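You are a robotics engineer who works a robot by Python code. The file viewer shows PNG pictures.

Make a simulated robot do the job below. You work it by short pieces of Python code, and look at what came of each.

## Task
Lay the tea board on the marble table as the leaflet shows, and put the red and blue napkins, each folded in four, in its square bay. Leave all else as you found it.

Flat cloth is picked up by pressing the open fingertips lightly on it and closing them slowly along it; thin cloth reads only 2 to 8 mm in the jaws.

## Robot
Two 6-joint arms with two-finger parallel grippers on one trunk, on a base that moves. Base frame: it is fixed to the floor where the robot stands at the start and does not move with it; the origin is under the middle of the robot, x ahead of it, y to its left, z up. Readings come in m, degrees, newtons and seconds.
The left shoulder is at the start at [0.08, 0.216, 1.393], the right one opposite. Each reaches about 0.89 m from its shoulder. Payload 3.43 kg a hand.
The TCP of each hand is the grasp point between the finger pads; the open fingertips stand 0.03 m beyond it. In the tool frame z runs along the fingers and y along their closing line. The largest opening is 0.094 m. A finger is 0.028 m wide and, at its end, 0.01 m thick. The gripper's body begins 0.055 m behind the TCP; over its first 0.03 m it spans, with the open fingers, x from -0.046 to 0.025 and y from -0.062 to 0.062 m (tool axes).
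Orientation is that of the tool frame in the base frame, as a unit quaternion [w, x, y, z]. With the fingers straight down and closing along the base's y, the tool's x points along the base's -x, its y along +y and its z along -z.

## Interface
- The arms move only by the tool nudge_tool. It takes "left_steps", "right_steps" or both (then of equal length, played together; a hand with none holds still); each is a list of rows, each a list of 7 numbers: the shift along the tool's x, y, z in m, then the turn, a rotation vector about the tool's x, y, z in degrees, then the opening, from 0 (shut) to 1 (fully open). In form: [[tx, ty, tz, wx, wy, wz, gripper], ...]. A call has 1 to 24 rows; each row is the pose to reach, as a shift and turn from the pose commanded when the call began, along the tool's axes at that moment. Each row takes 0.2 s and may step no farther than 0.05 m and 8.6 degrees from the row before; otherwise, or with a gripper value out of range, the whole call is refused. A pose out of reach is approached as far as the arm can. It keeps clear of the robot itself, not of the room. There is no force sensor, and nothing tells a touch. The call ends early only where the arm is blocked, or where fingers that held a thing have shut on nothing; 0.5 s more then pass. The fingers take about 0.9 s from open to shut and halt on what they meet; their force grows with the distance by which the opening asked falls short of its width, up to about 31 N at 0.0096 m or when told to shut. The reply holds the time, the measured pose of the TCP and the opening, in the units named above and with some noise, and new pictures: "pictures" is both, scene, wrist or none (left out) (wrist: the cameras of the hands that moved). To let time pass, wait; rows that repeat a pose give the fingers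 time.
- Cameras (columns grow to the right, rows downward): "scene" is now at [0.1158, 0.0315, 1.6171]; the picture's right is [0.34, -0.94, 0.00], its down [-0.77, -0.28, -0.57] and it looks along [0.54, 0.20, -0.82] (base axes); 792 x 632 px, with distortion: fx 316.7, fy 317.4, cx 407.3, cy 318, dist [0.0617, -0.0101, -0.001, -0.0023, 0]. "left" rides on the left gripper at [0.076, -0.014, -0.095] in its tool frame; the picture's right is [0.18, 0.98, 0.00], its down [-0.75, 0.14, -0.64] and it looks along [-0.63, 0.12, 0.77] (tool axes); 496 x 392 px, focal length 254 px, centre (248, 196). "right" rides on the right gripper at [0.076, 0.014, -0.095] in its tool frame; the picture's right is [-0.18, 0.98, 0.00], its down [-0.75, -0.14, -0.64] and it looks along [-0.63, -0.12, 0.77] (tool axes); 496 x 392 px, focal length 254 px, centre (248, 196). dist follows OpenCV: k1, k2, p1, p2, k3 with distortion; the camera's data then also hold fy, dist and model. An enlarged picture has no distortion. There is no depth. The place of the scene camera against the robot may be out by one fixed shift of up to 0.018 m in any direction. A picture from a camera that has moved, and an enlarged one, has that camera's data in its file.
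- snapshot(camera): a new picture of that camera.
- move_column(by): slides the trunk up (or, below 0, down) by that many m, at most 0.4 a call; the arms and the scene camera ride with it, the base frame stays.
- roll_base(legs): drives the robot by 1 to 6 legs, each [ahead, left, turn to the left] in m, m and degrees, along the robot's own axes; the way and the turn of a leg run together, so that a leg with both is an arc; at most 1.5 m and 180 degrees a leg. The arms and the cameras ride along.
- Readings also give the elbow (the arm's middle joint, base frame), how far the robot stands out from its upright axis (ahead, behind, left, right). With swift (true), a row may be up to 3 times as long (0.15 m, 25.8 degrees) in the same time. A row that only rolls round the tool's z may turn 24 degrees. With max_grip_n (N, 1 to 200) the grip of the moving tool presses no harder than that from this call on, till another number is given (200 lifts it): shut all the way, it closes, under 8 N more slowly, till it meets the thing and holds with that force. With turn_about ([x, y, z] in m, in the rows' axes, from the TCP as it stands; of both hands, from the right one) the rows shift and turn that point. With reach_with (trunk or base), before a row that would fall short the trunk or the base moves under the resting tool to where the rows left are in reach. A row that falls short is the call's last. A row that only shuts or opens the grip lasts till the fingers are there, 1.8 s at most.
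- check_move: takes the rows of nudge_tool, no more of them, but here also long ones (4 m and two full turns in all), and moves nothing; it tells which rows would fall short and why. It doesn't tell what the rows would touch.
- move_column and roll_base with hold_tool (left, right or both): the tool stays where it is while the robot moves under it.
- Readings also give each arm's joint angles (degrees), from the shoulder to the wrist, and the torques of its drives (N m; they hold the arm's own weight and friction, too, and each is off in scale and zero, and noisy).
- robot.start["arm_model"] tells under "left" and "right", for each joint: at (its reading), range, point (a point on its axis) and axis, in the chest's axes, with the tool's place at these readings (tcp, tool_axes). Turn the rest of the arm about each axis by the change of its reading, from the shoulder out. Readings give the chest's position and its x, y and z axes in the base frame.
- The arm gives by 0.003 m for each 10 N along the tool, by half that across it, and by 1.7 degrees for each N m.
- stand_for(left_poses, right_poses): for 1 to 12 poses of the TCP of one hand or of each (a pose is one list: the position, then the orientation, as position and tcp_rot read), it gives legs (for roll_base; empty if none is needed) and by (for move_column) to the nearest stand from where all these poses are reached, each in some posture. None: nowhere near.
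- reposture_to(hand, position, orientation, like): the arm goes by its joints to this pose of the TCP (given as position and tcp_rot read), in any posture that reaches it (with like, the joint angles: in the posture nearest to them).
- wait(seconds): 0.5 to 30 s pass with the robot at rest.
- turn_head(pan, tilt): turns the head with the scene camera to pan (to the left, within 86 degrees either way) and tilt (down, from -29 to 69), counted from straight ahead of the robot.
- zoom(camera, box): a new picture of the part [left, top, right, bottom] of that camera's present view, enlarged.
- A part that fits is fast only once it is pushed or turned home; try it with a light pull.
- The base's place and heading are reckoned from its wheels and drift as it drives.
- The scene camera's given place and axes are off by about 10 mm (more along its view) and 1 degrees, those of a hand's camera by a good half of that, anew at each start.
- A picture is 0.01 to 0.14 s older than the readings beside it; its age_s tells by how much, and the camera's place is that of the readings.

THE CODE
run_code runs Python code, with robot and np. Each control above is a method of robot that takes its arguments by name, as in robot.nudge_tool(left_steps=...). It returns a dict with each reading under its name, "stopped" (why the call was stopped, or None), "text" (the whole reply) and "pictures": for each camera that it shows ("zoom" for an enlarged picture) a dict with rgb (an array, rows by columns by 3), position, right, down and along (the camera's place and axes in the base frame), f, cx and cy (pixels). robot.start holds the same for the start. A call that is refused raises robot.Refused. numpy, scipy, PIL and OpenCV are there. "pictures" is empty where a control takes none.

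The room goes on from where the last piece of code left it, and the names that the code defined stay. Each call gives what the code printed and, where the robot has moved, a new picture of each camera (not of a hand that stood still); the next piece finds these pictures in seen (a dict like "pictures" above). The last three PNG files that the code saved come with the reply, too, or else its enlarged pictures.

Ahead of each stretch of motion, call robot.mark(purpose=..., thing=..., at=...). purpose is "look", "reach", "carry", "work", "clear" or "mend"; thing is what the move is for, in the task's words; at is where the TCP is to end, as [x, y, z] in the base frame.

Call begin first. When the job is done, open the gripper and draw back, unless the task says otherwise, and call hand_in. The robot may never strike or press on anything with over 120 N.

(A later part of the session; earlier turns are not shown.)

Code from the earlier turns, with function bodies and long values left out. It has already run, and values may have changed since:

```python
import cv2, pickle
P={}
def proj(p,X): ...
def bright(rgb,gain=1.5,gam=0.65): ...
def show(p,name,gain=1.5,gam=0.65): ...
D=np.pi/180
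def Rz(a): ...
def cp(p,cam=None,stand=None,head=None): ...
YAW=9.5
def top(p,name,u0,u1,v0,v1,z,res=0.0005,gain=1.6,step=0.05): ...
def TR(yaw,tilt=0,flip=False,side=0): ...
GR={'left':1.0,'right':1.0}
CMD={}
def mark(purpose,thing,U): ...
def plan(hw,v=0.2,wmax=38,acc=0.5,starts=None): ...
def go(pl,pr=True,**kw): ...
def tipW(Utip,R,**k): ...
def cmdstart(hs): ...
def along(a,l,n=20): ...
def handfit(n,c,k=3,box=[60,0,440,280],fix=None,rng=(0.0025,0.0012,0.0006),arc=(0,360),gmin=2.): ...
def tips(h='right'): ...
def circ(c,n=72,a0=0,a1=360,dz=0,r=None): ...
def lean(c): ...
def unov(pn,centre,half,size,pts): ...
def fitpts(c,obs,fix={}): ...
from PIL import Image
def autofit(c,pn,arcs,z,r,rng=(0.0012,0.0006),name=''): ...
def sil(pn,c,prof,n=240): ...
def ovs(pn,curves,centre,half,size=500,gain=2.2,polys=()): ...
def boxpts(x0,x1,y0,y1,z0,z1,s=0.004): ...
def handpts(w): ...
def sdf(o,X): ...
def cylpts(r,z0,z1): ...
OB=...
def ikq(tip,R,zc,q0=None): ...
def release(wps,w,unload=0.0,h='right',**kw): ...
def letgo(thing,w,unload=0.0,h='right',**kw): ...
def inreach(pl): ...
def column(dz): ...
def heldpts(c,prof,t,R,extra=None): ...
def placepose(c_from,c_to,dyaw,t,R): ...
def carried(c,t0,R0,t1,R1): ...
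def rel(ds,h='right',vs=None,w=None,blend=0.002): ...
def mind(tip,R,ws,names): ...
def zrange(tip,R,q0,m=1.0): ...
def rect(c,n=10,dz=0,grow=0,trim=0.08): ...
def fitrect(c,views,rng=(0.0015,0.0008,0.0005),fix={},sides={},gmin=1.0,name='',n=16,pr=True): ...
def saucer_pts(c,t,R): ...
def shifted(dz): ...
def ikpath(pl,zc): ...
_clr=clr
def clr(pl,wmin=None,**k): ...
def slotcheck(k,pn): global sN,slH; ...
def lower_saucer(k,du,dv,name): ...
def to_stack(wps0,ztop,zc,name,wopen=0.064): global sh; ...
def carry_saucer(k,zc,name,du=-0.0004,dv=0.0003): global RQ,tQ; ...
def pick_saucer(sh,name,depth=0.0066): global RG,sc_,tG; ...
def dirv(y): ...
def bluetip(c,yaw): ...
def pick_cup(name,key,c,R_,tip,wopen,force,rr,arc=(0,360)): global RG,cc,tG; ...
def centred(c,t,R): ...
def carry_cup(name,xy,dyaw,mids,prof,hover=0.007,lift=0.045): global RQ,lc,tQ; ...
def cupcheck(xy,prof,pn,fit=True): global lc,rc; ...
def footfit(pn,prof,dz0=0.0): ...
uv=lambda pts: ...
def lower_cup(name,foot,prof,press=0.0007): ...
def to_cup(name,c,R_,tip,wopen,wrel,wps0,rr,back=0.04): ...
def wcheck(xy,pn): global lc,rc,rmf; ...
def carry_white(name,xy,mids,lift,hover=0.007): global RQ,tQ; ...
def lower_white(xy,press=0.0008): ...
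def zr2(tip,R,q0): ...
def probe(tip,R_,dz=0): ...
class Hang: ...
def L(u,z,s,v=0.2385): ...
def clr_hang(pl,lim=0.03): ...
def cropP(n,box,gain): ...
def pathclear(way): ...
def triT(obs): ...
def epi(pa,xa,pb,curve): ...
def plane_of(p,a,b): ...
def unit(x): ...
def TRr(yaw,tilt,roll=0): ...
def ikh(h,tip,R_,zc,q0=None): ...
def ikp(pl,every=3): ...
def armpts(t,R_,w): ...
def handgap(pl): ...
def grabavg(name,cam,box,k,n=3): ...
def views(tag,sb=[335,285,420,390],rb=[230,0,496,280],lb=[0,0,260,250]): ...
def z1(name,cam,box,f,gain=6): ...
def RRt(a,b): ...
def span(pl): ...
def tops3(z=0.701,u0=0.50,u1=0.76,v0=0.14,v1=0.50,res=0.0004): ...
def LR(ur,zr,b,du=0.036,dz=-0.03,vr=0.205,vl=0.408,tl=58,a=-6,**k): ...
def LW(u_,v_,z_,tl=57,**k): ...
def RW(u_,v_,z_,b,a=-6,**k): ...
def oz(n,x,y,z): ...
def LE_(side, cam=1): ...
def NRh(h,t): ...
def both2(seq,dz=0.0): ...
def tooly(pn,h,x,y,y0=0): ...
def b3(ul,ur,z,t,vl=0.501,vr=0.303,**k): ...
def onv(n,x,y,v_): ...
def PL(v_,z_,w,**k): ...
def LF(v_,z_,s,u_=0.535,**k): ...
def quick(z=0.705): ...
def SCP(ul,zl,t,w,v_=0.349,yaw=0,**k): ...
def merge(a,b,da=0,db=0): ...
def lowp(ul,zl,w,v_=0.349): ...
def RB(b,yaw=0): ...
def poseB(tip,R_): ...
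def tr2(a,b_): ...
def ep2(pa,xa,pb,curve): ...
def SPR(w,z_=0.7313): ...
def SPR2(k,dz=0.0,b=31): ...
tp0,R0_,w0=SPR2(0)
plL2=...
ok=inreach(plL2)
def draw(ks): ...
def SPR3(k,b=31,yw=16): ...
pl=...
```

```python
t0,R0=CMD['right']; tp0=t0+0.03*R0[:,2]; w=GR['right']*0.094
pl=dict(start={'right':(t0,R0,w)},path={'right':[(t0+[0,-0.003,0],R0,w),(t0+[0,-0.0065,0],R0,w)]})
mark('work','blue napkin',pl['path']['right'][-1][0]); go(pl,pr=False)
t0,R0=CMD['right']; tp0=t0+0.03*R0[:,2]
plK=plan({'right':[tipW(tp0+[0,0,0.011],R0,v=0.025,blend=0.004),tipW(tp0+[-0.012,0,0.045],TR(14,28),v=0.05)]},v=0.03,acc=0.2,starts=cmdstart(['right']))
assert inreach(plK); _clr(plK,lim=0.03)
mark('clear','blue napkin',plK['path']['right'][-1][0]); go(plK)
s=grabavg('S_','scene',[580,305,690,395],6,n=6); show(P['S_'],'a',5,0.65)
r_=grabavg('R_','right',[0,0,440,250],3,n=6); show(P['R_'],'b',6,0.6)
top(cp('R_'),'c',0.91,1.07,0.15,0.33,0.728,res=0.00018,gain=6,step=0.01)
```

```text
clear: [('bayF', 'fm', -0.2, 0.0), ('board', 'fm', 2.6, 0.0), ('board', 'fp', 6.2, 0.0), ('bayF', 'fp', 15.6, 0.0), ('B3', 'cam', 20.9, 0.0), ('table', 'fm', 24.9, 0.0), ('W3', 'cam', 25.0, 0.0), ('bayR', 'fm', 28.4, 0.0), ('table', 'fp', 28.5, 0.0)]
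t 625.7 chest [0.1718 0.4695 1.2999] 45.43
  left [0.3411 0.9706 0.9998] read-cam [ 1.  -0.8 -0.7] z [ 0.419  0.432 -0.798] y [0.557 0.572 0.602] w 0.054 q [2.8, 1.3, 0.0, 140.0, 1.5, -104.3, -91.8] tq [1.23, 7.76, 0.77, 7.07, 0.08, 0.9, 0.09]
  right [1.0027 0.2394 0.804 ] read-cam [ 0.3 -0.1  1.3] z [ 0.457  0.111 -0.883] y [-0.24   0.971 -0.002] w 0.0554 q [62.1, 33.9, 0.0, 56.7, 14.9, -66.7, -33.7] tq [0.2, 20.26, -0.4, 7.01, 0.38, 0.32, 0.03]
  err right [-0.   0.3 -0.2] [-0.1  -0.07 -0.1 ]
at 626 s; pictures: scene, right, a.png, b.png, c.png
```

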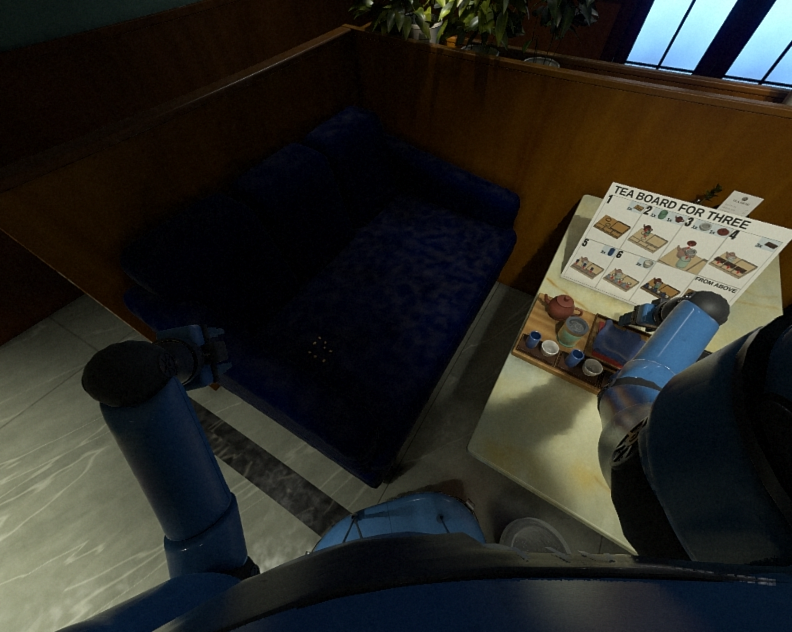

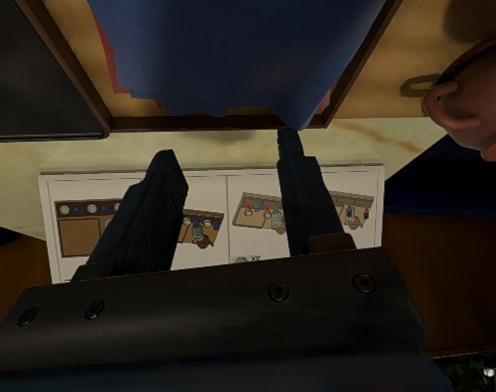

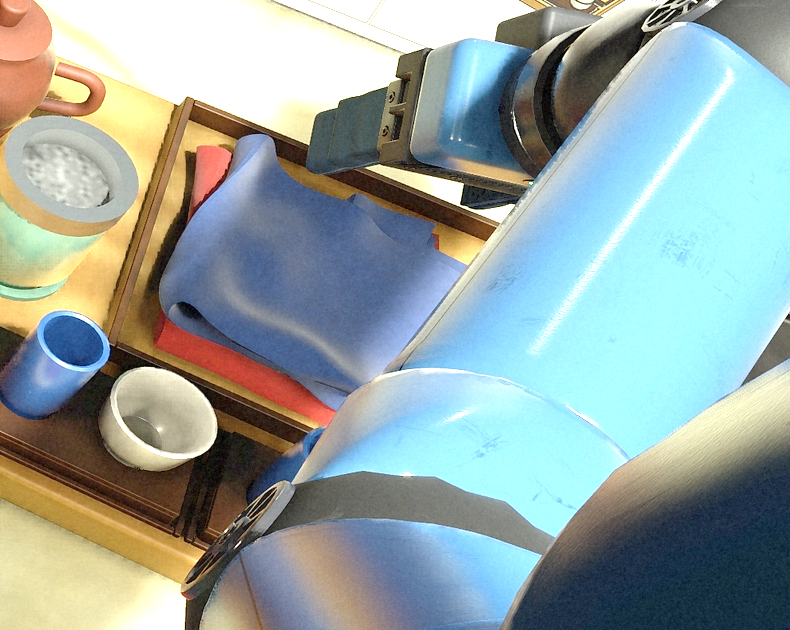

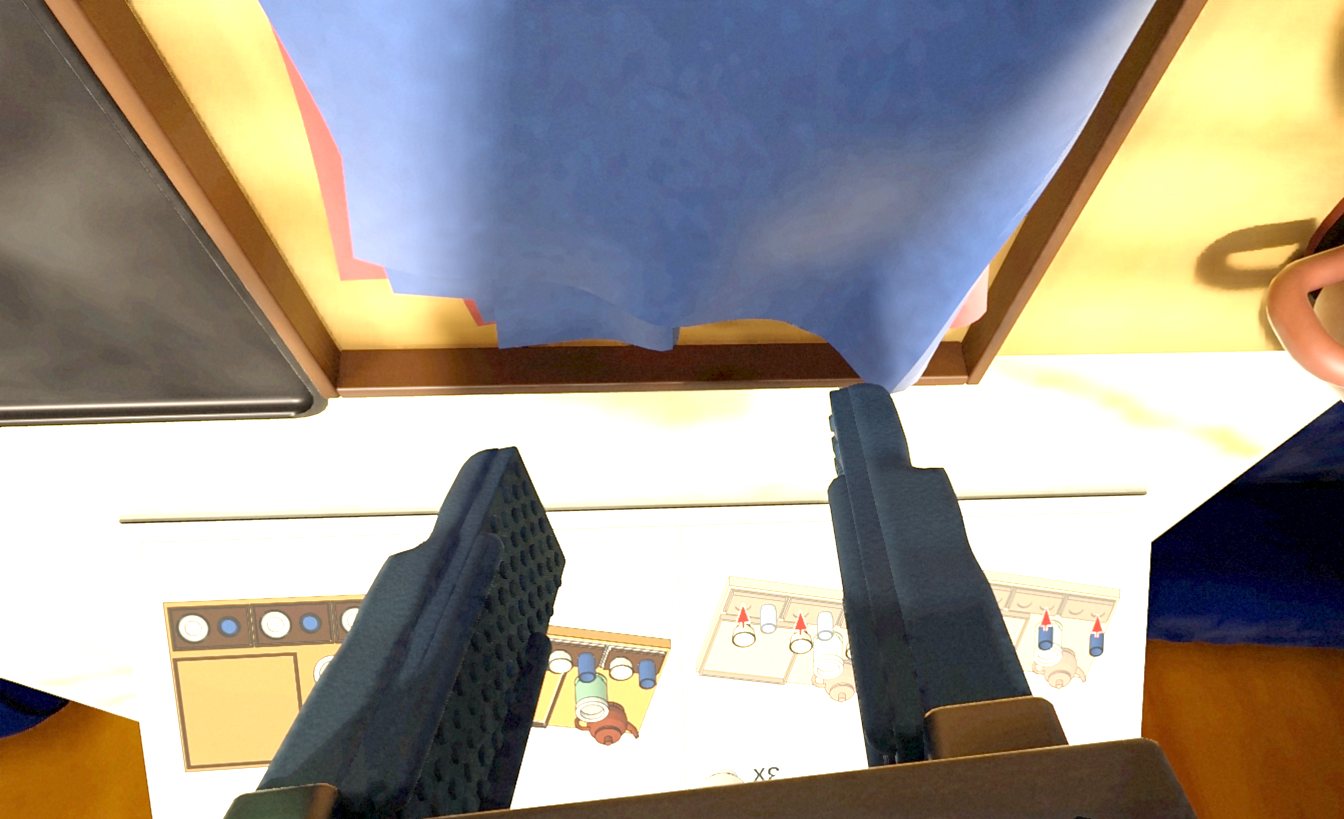

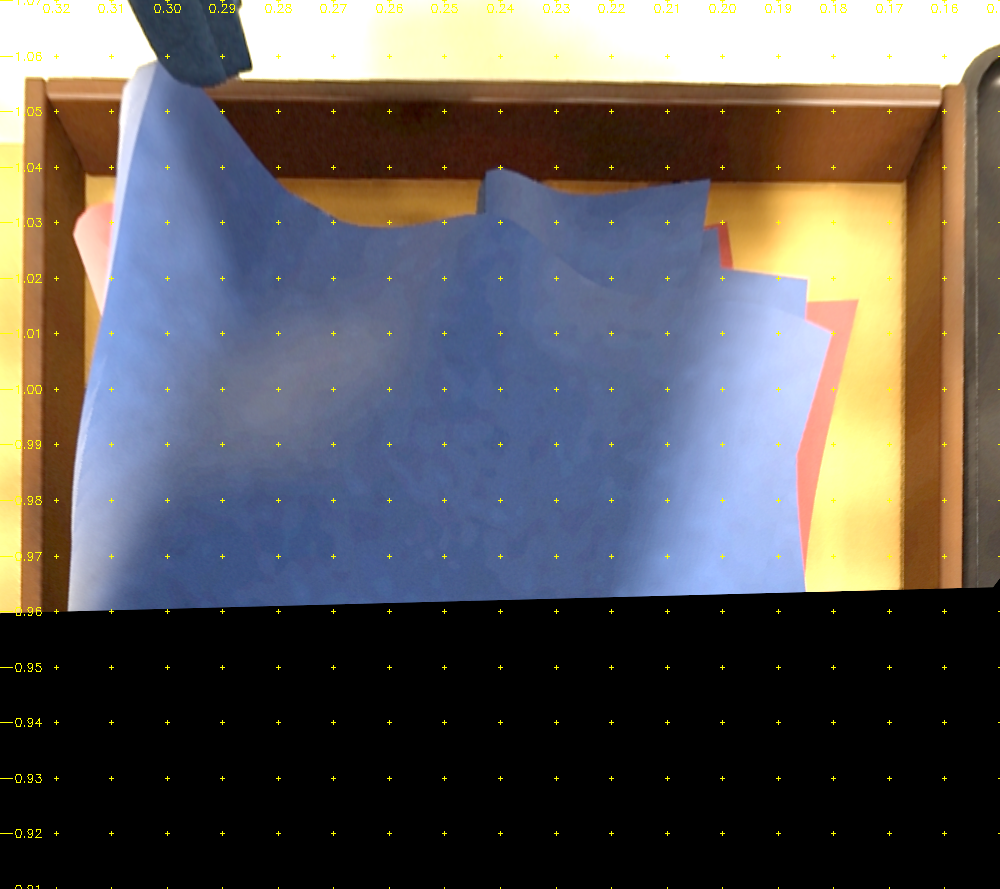

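```python
plM=plan({'right':[tipW([0.985,0.20,0.85],TR(14,27),w=0.07,v=0.14,blend=0.05),tipW([0.90,0.07,0.94],TR(20,26),w=0.094,v=0.2)]},v=0.18,acc=0.4,starts=cmdstart(['right']))
ok=inreach(plM); ikp(plM); _clr(plM,lim=0.05); assert ok
mark('clear','blue napkin',plM['path']['right'][-1][0]); go(plM)
s=grabavg('S_','scene',[505,280,685,420],5,n=4); show(P['S_'],'a',4,0.65)
r_=grabavg('R_','right',[150,0,496,250],3,n=4); show(P['R_'],'b',5,0.6)
top(cp('S_'),'c',0.87,1.07,0.14,0.34,0.730,res=0.00025,gain=4,step=0.02)
```

```text
right 11 rows; worst e 0.0 max step [4, 2, 0, 5, 2, 5, 3] min|J6| 66.7 end [84, 37, 0, 82, 23, -103, -51] J7 -51.0 -33.7 J5 14.9 23.0
  clear: [('bayF', 'fm', 47.6, 0.0)]
t 628.2 chest [0.1716 0.4695 1.2999] 45.43
  left [0.3408 0.9707 0.9998] read-cam [ 1.  -0.8 -0.7] z [ 0.42   0.432 -0.798] y [0.556 0.572 0.602] w 0.054 q [2.8, 1.3, 0.0, 140.0, 1.5, -104.3, -91.8] tq [0.83, 8.05, 0.88, 7.21, 0.01, 0.95, 0.09]
  right [0.8874 0.0663 0.9669] read-cam [ 0.1 -0.1  1.2] z [ 0.414  0.149 -0.898] y [-0.337  0.941  0.001] w 0.0914 q [84.3, 36.5, 0.0, 82.5, 22.7, -103.6, -50.2] tq [-0.43, 20.96, -0.26, 6.46, 0.39, 0.2, 0.05]
  err right [-0.2  0.8 -0.1] [ 0.05 -0.06 -0.28]
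at 628 s; pictures: scene, right, a.png, b.png, c.png
```

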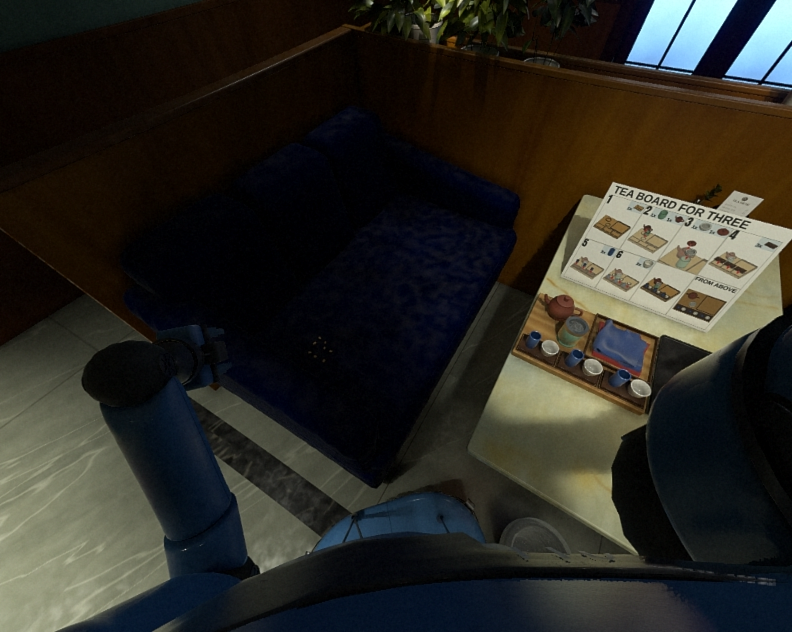

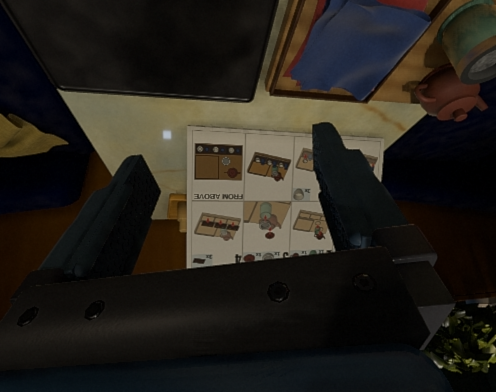

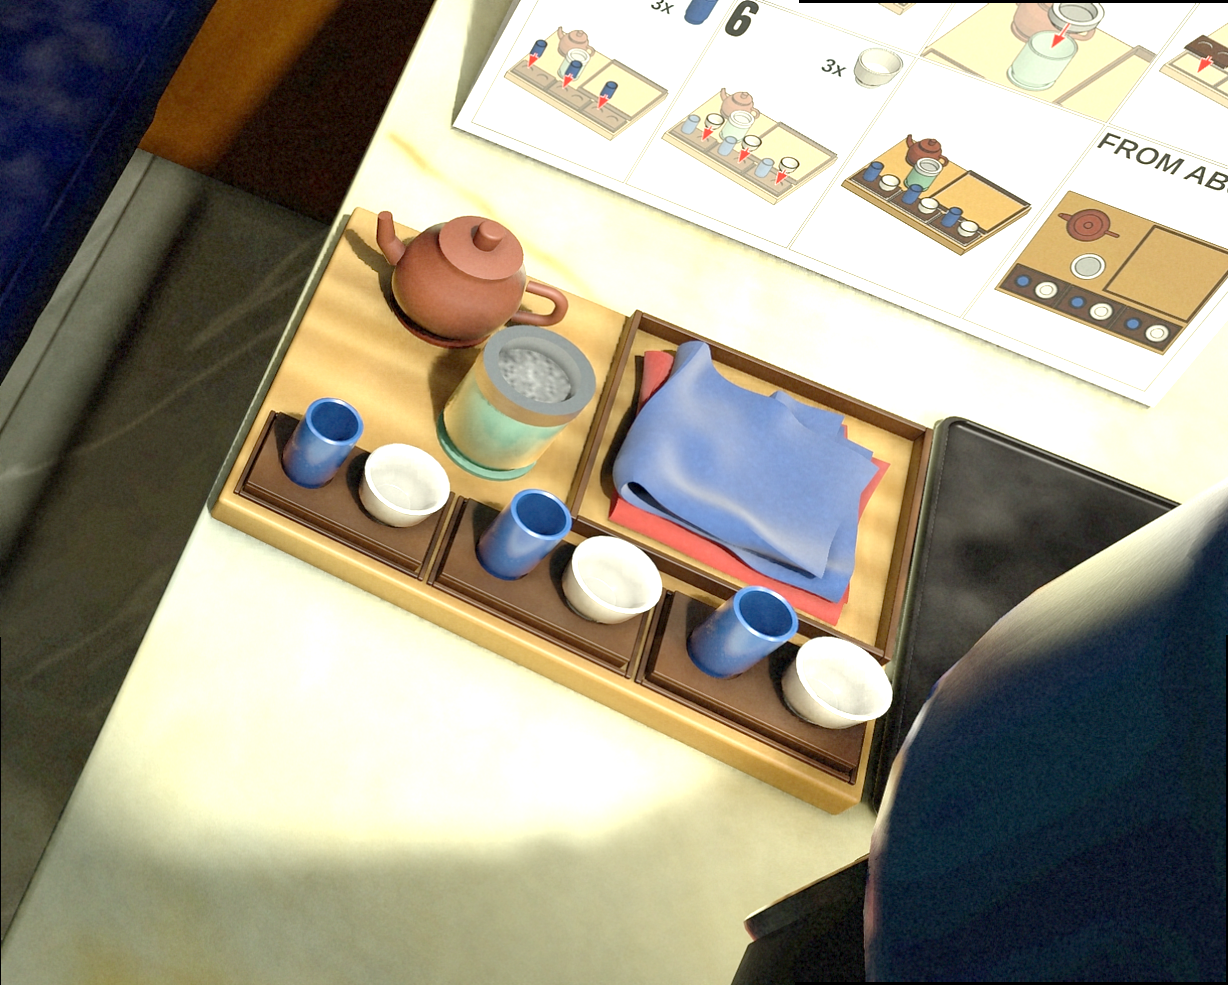

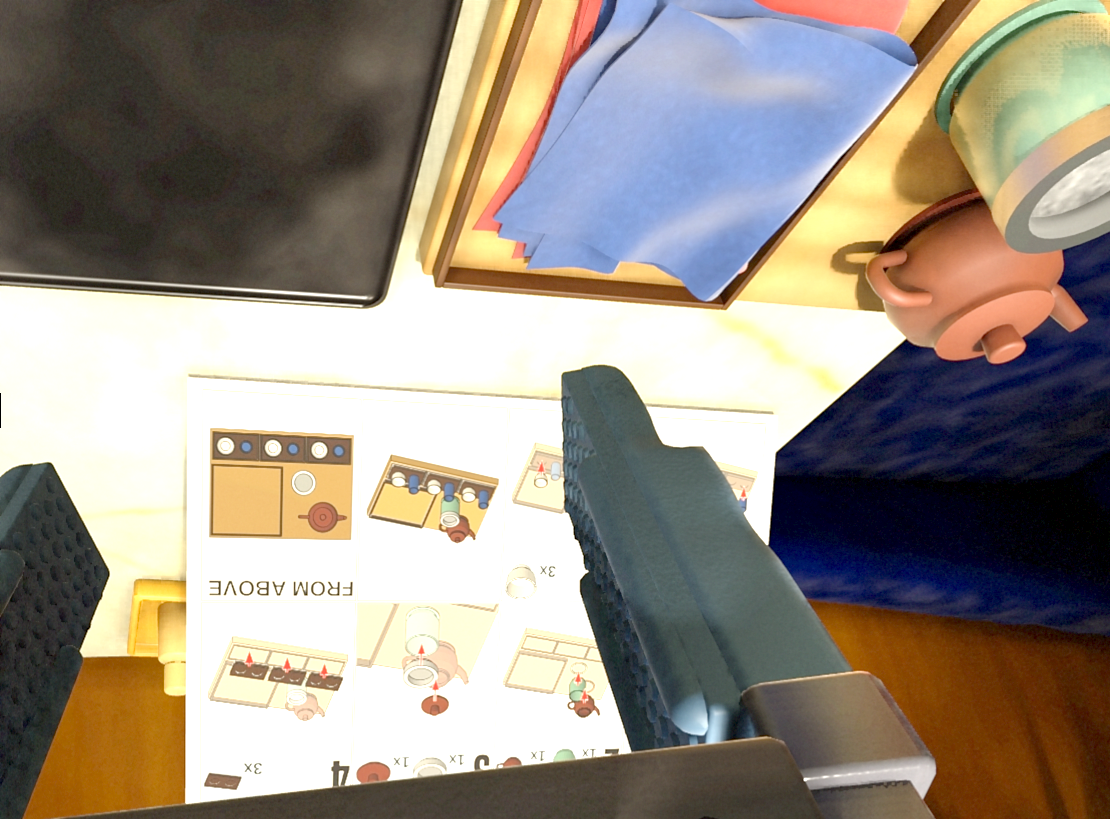

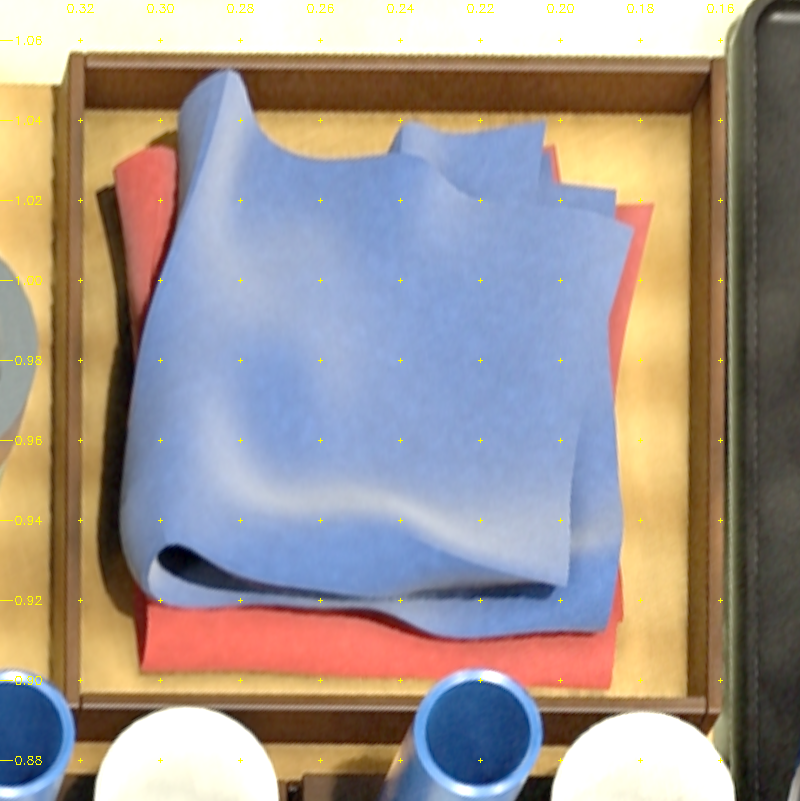

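```python
print('near-left loop',triT([('R_',916,65),('S_',630,483)]),'far-left loop',triT([('R_',708,301),('S_',697,341)]))
print('d',triT([('R_',494,217),('S_',880,467)]),'a',triT([('R_',528,268),('S_',843,416)]),'red',triT([('R_',474,229),('S_',890,463)]))
p=cp('S_'); im=bright(P['S_']['rgb'],3,0.65).copy()
for n in ('B1','B2','B3','W1','W2','W3','green','lid'):
    _,u_,v_,r_,z0,z1_=OB[n]; a=np.linspace(0,2*np.pi,24,endpoint=False)
    for x,y in np.vstack([proj(p,Rz(YAW*D)@np.array([u_+r_*np.cos(t),v_+r_*np.sin(t),z1_])) for t in a]): cv2.circle(im,(int(round(x)),int(round(y))),1,(255,0,255),-1)
Image.fromarray(im).save('a.png')
b_=grabavg('SBin','scene',[460,470,620,590],4,n=3); p=cp('SBin'); im=bright(b_['rgb'],5,0.65).copy()
Image.fromarray(im).save('b.png')
f=grabavg('SL','scene',[555,170,792,345],4,n=2); show(f,'c',2,0.75)
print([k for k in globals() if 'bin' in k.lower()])
```

```text
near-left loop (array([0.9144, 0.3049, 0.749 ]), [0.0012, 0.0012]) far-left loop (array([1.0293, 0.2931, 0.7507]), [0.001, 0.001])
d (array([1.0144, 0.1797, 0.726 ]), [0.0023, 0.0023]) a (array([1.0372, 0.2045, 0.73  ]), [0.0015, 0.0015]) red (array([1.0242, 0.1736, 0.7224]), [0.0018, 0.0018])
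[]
at 628 s; pictures: a.png, b.png, c.png
```

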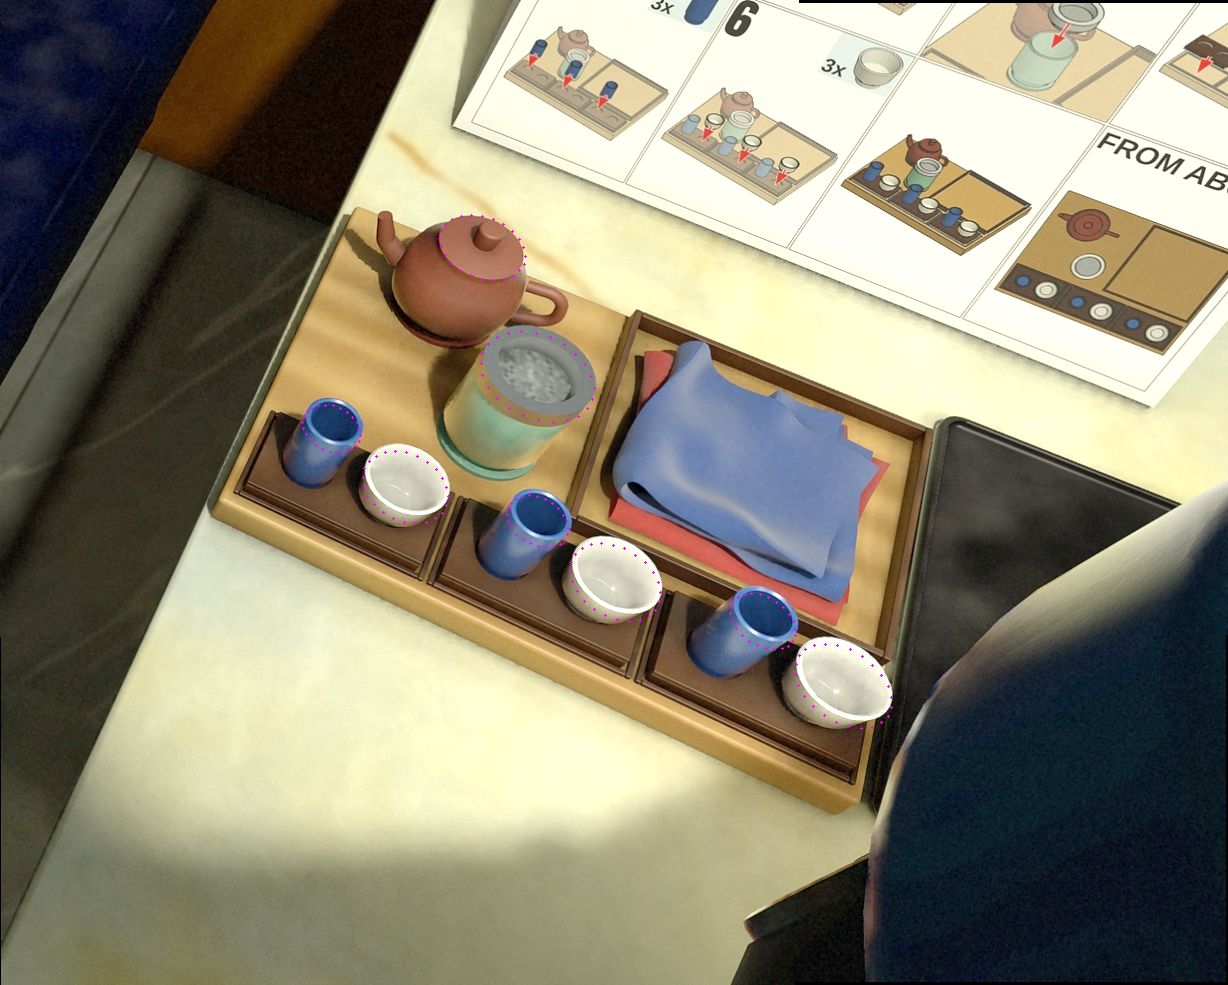

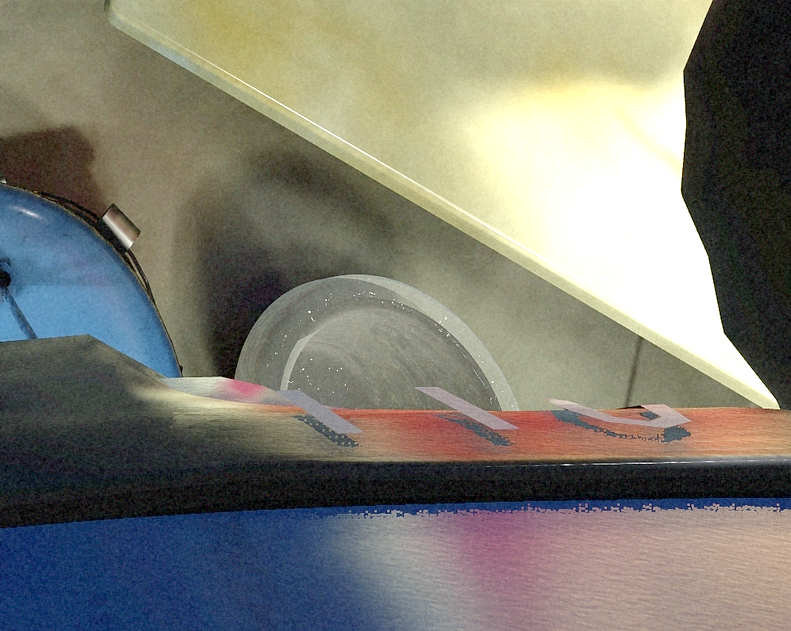

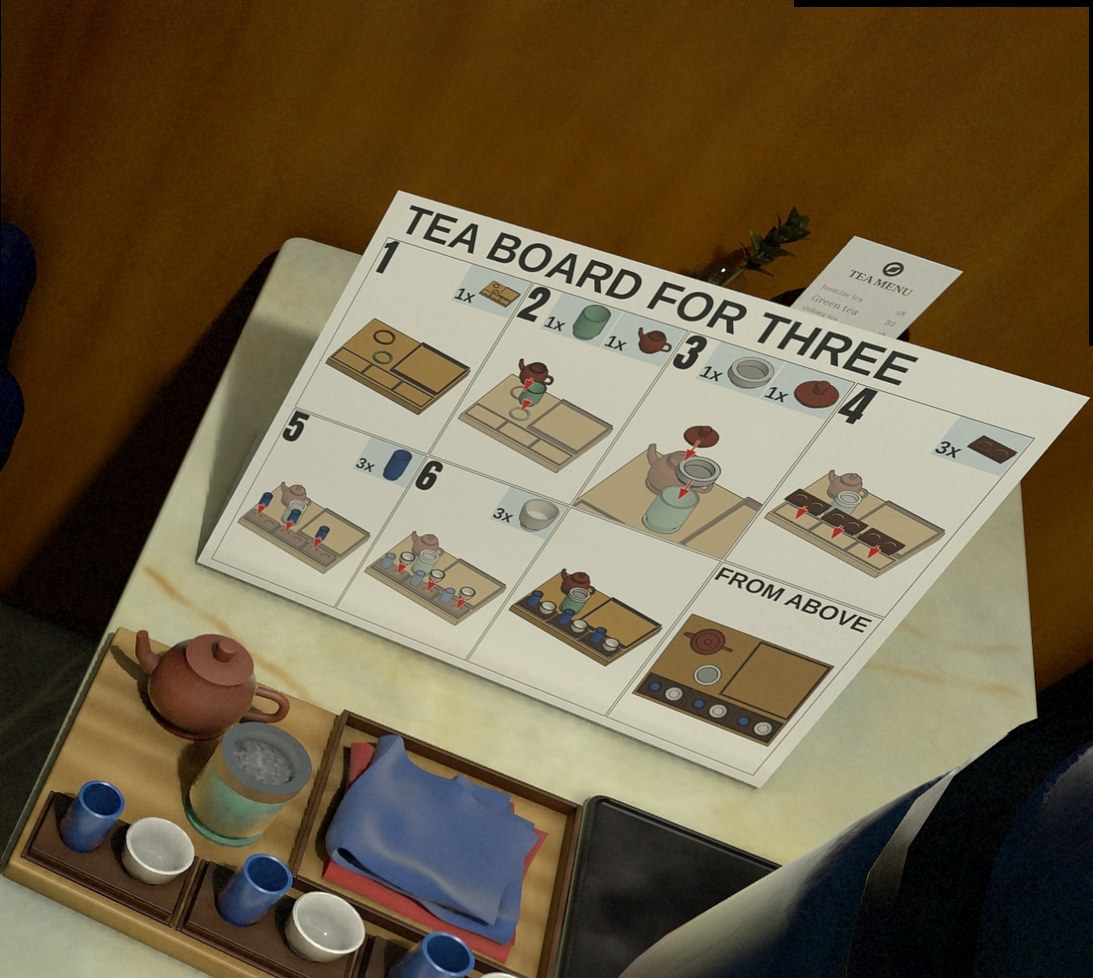

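Request:
hand_in()

```text
Handed in.
```

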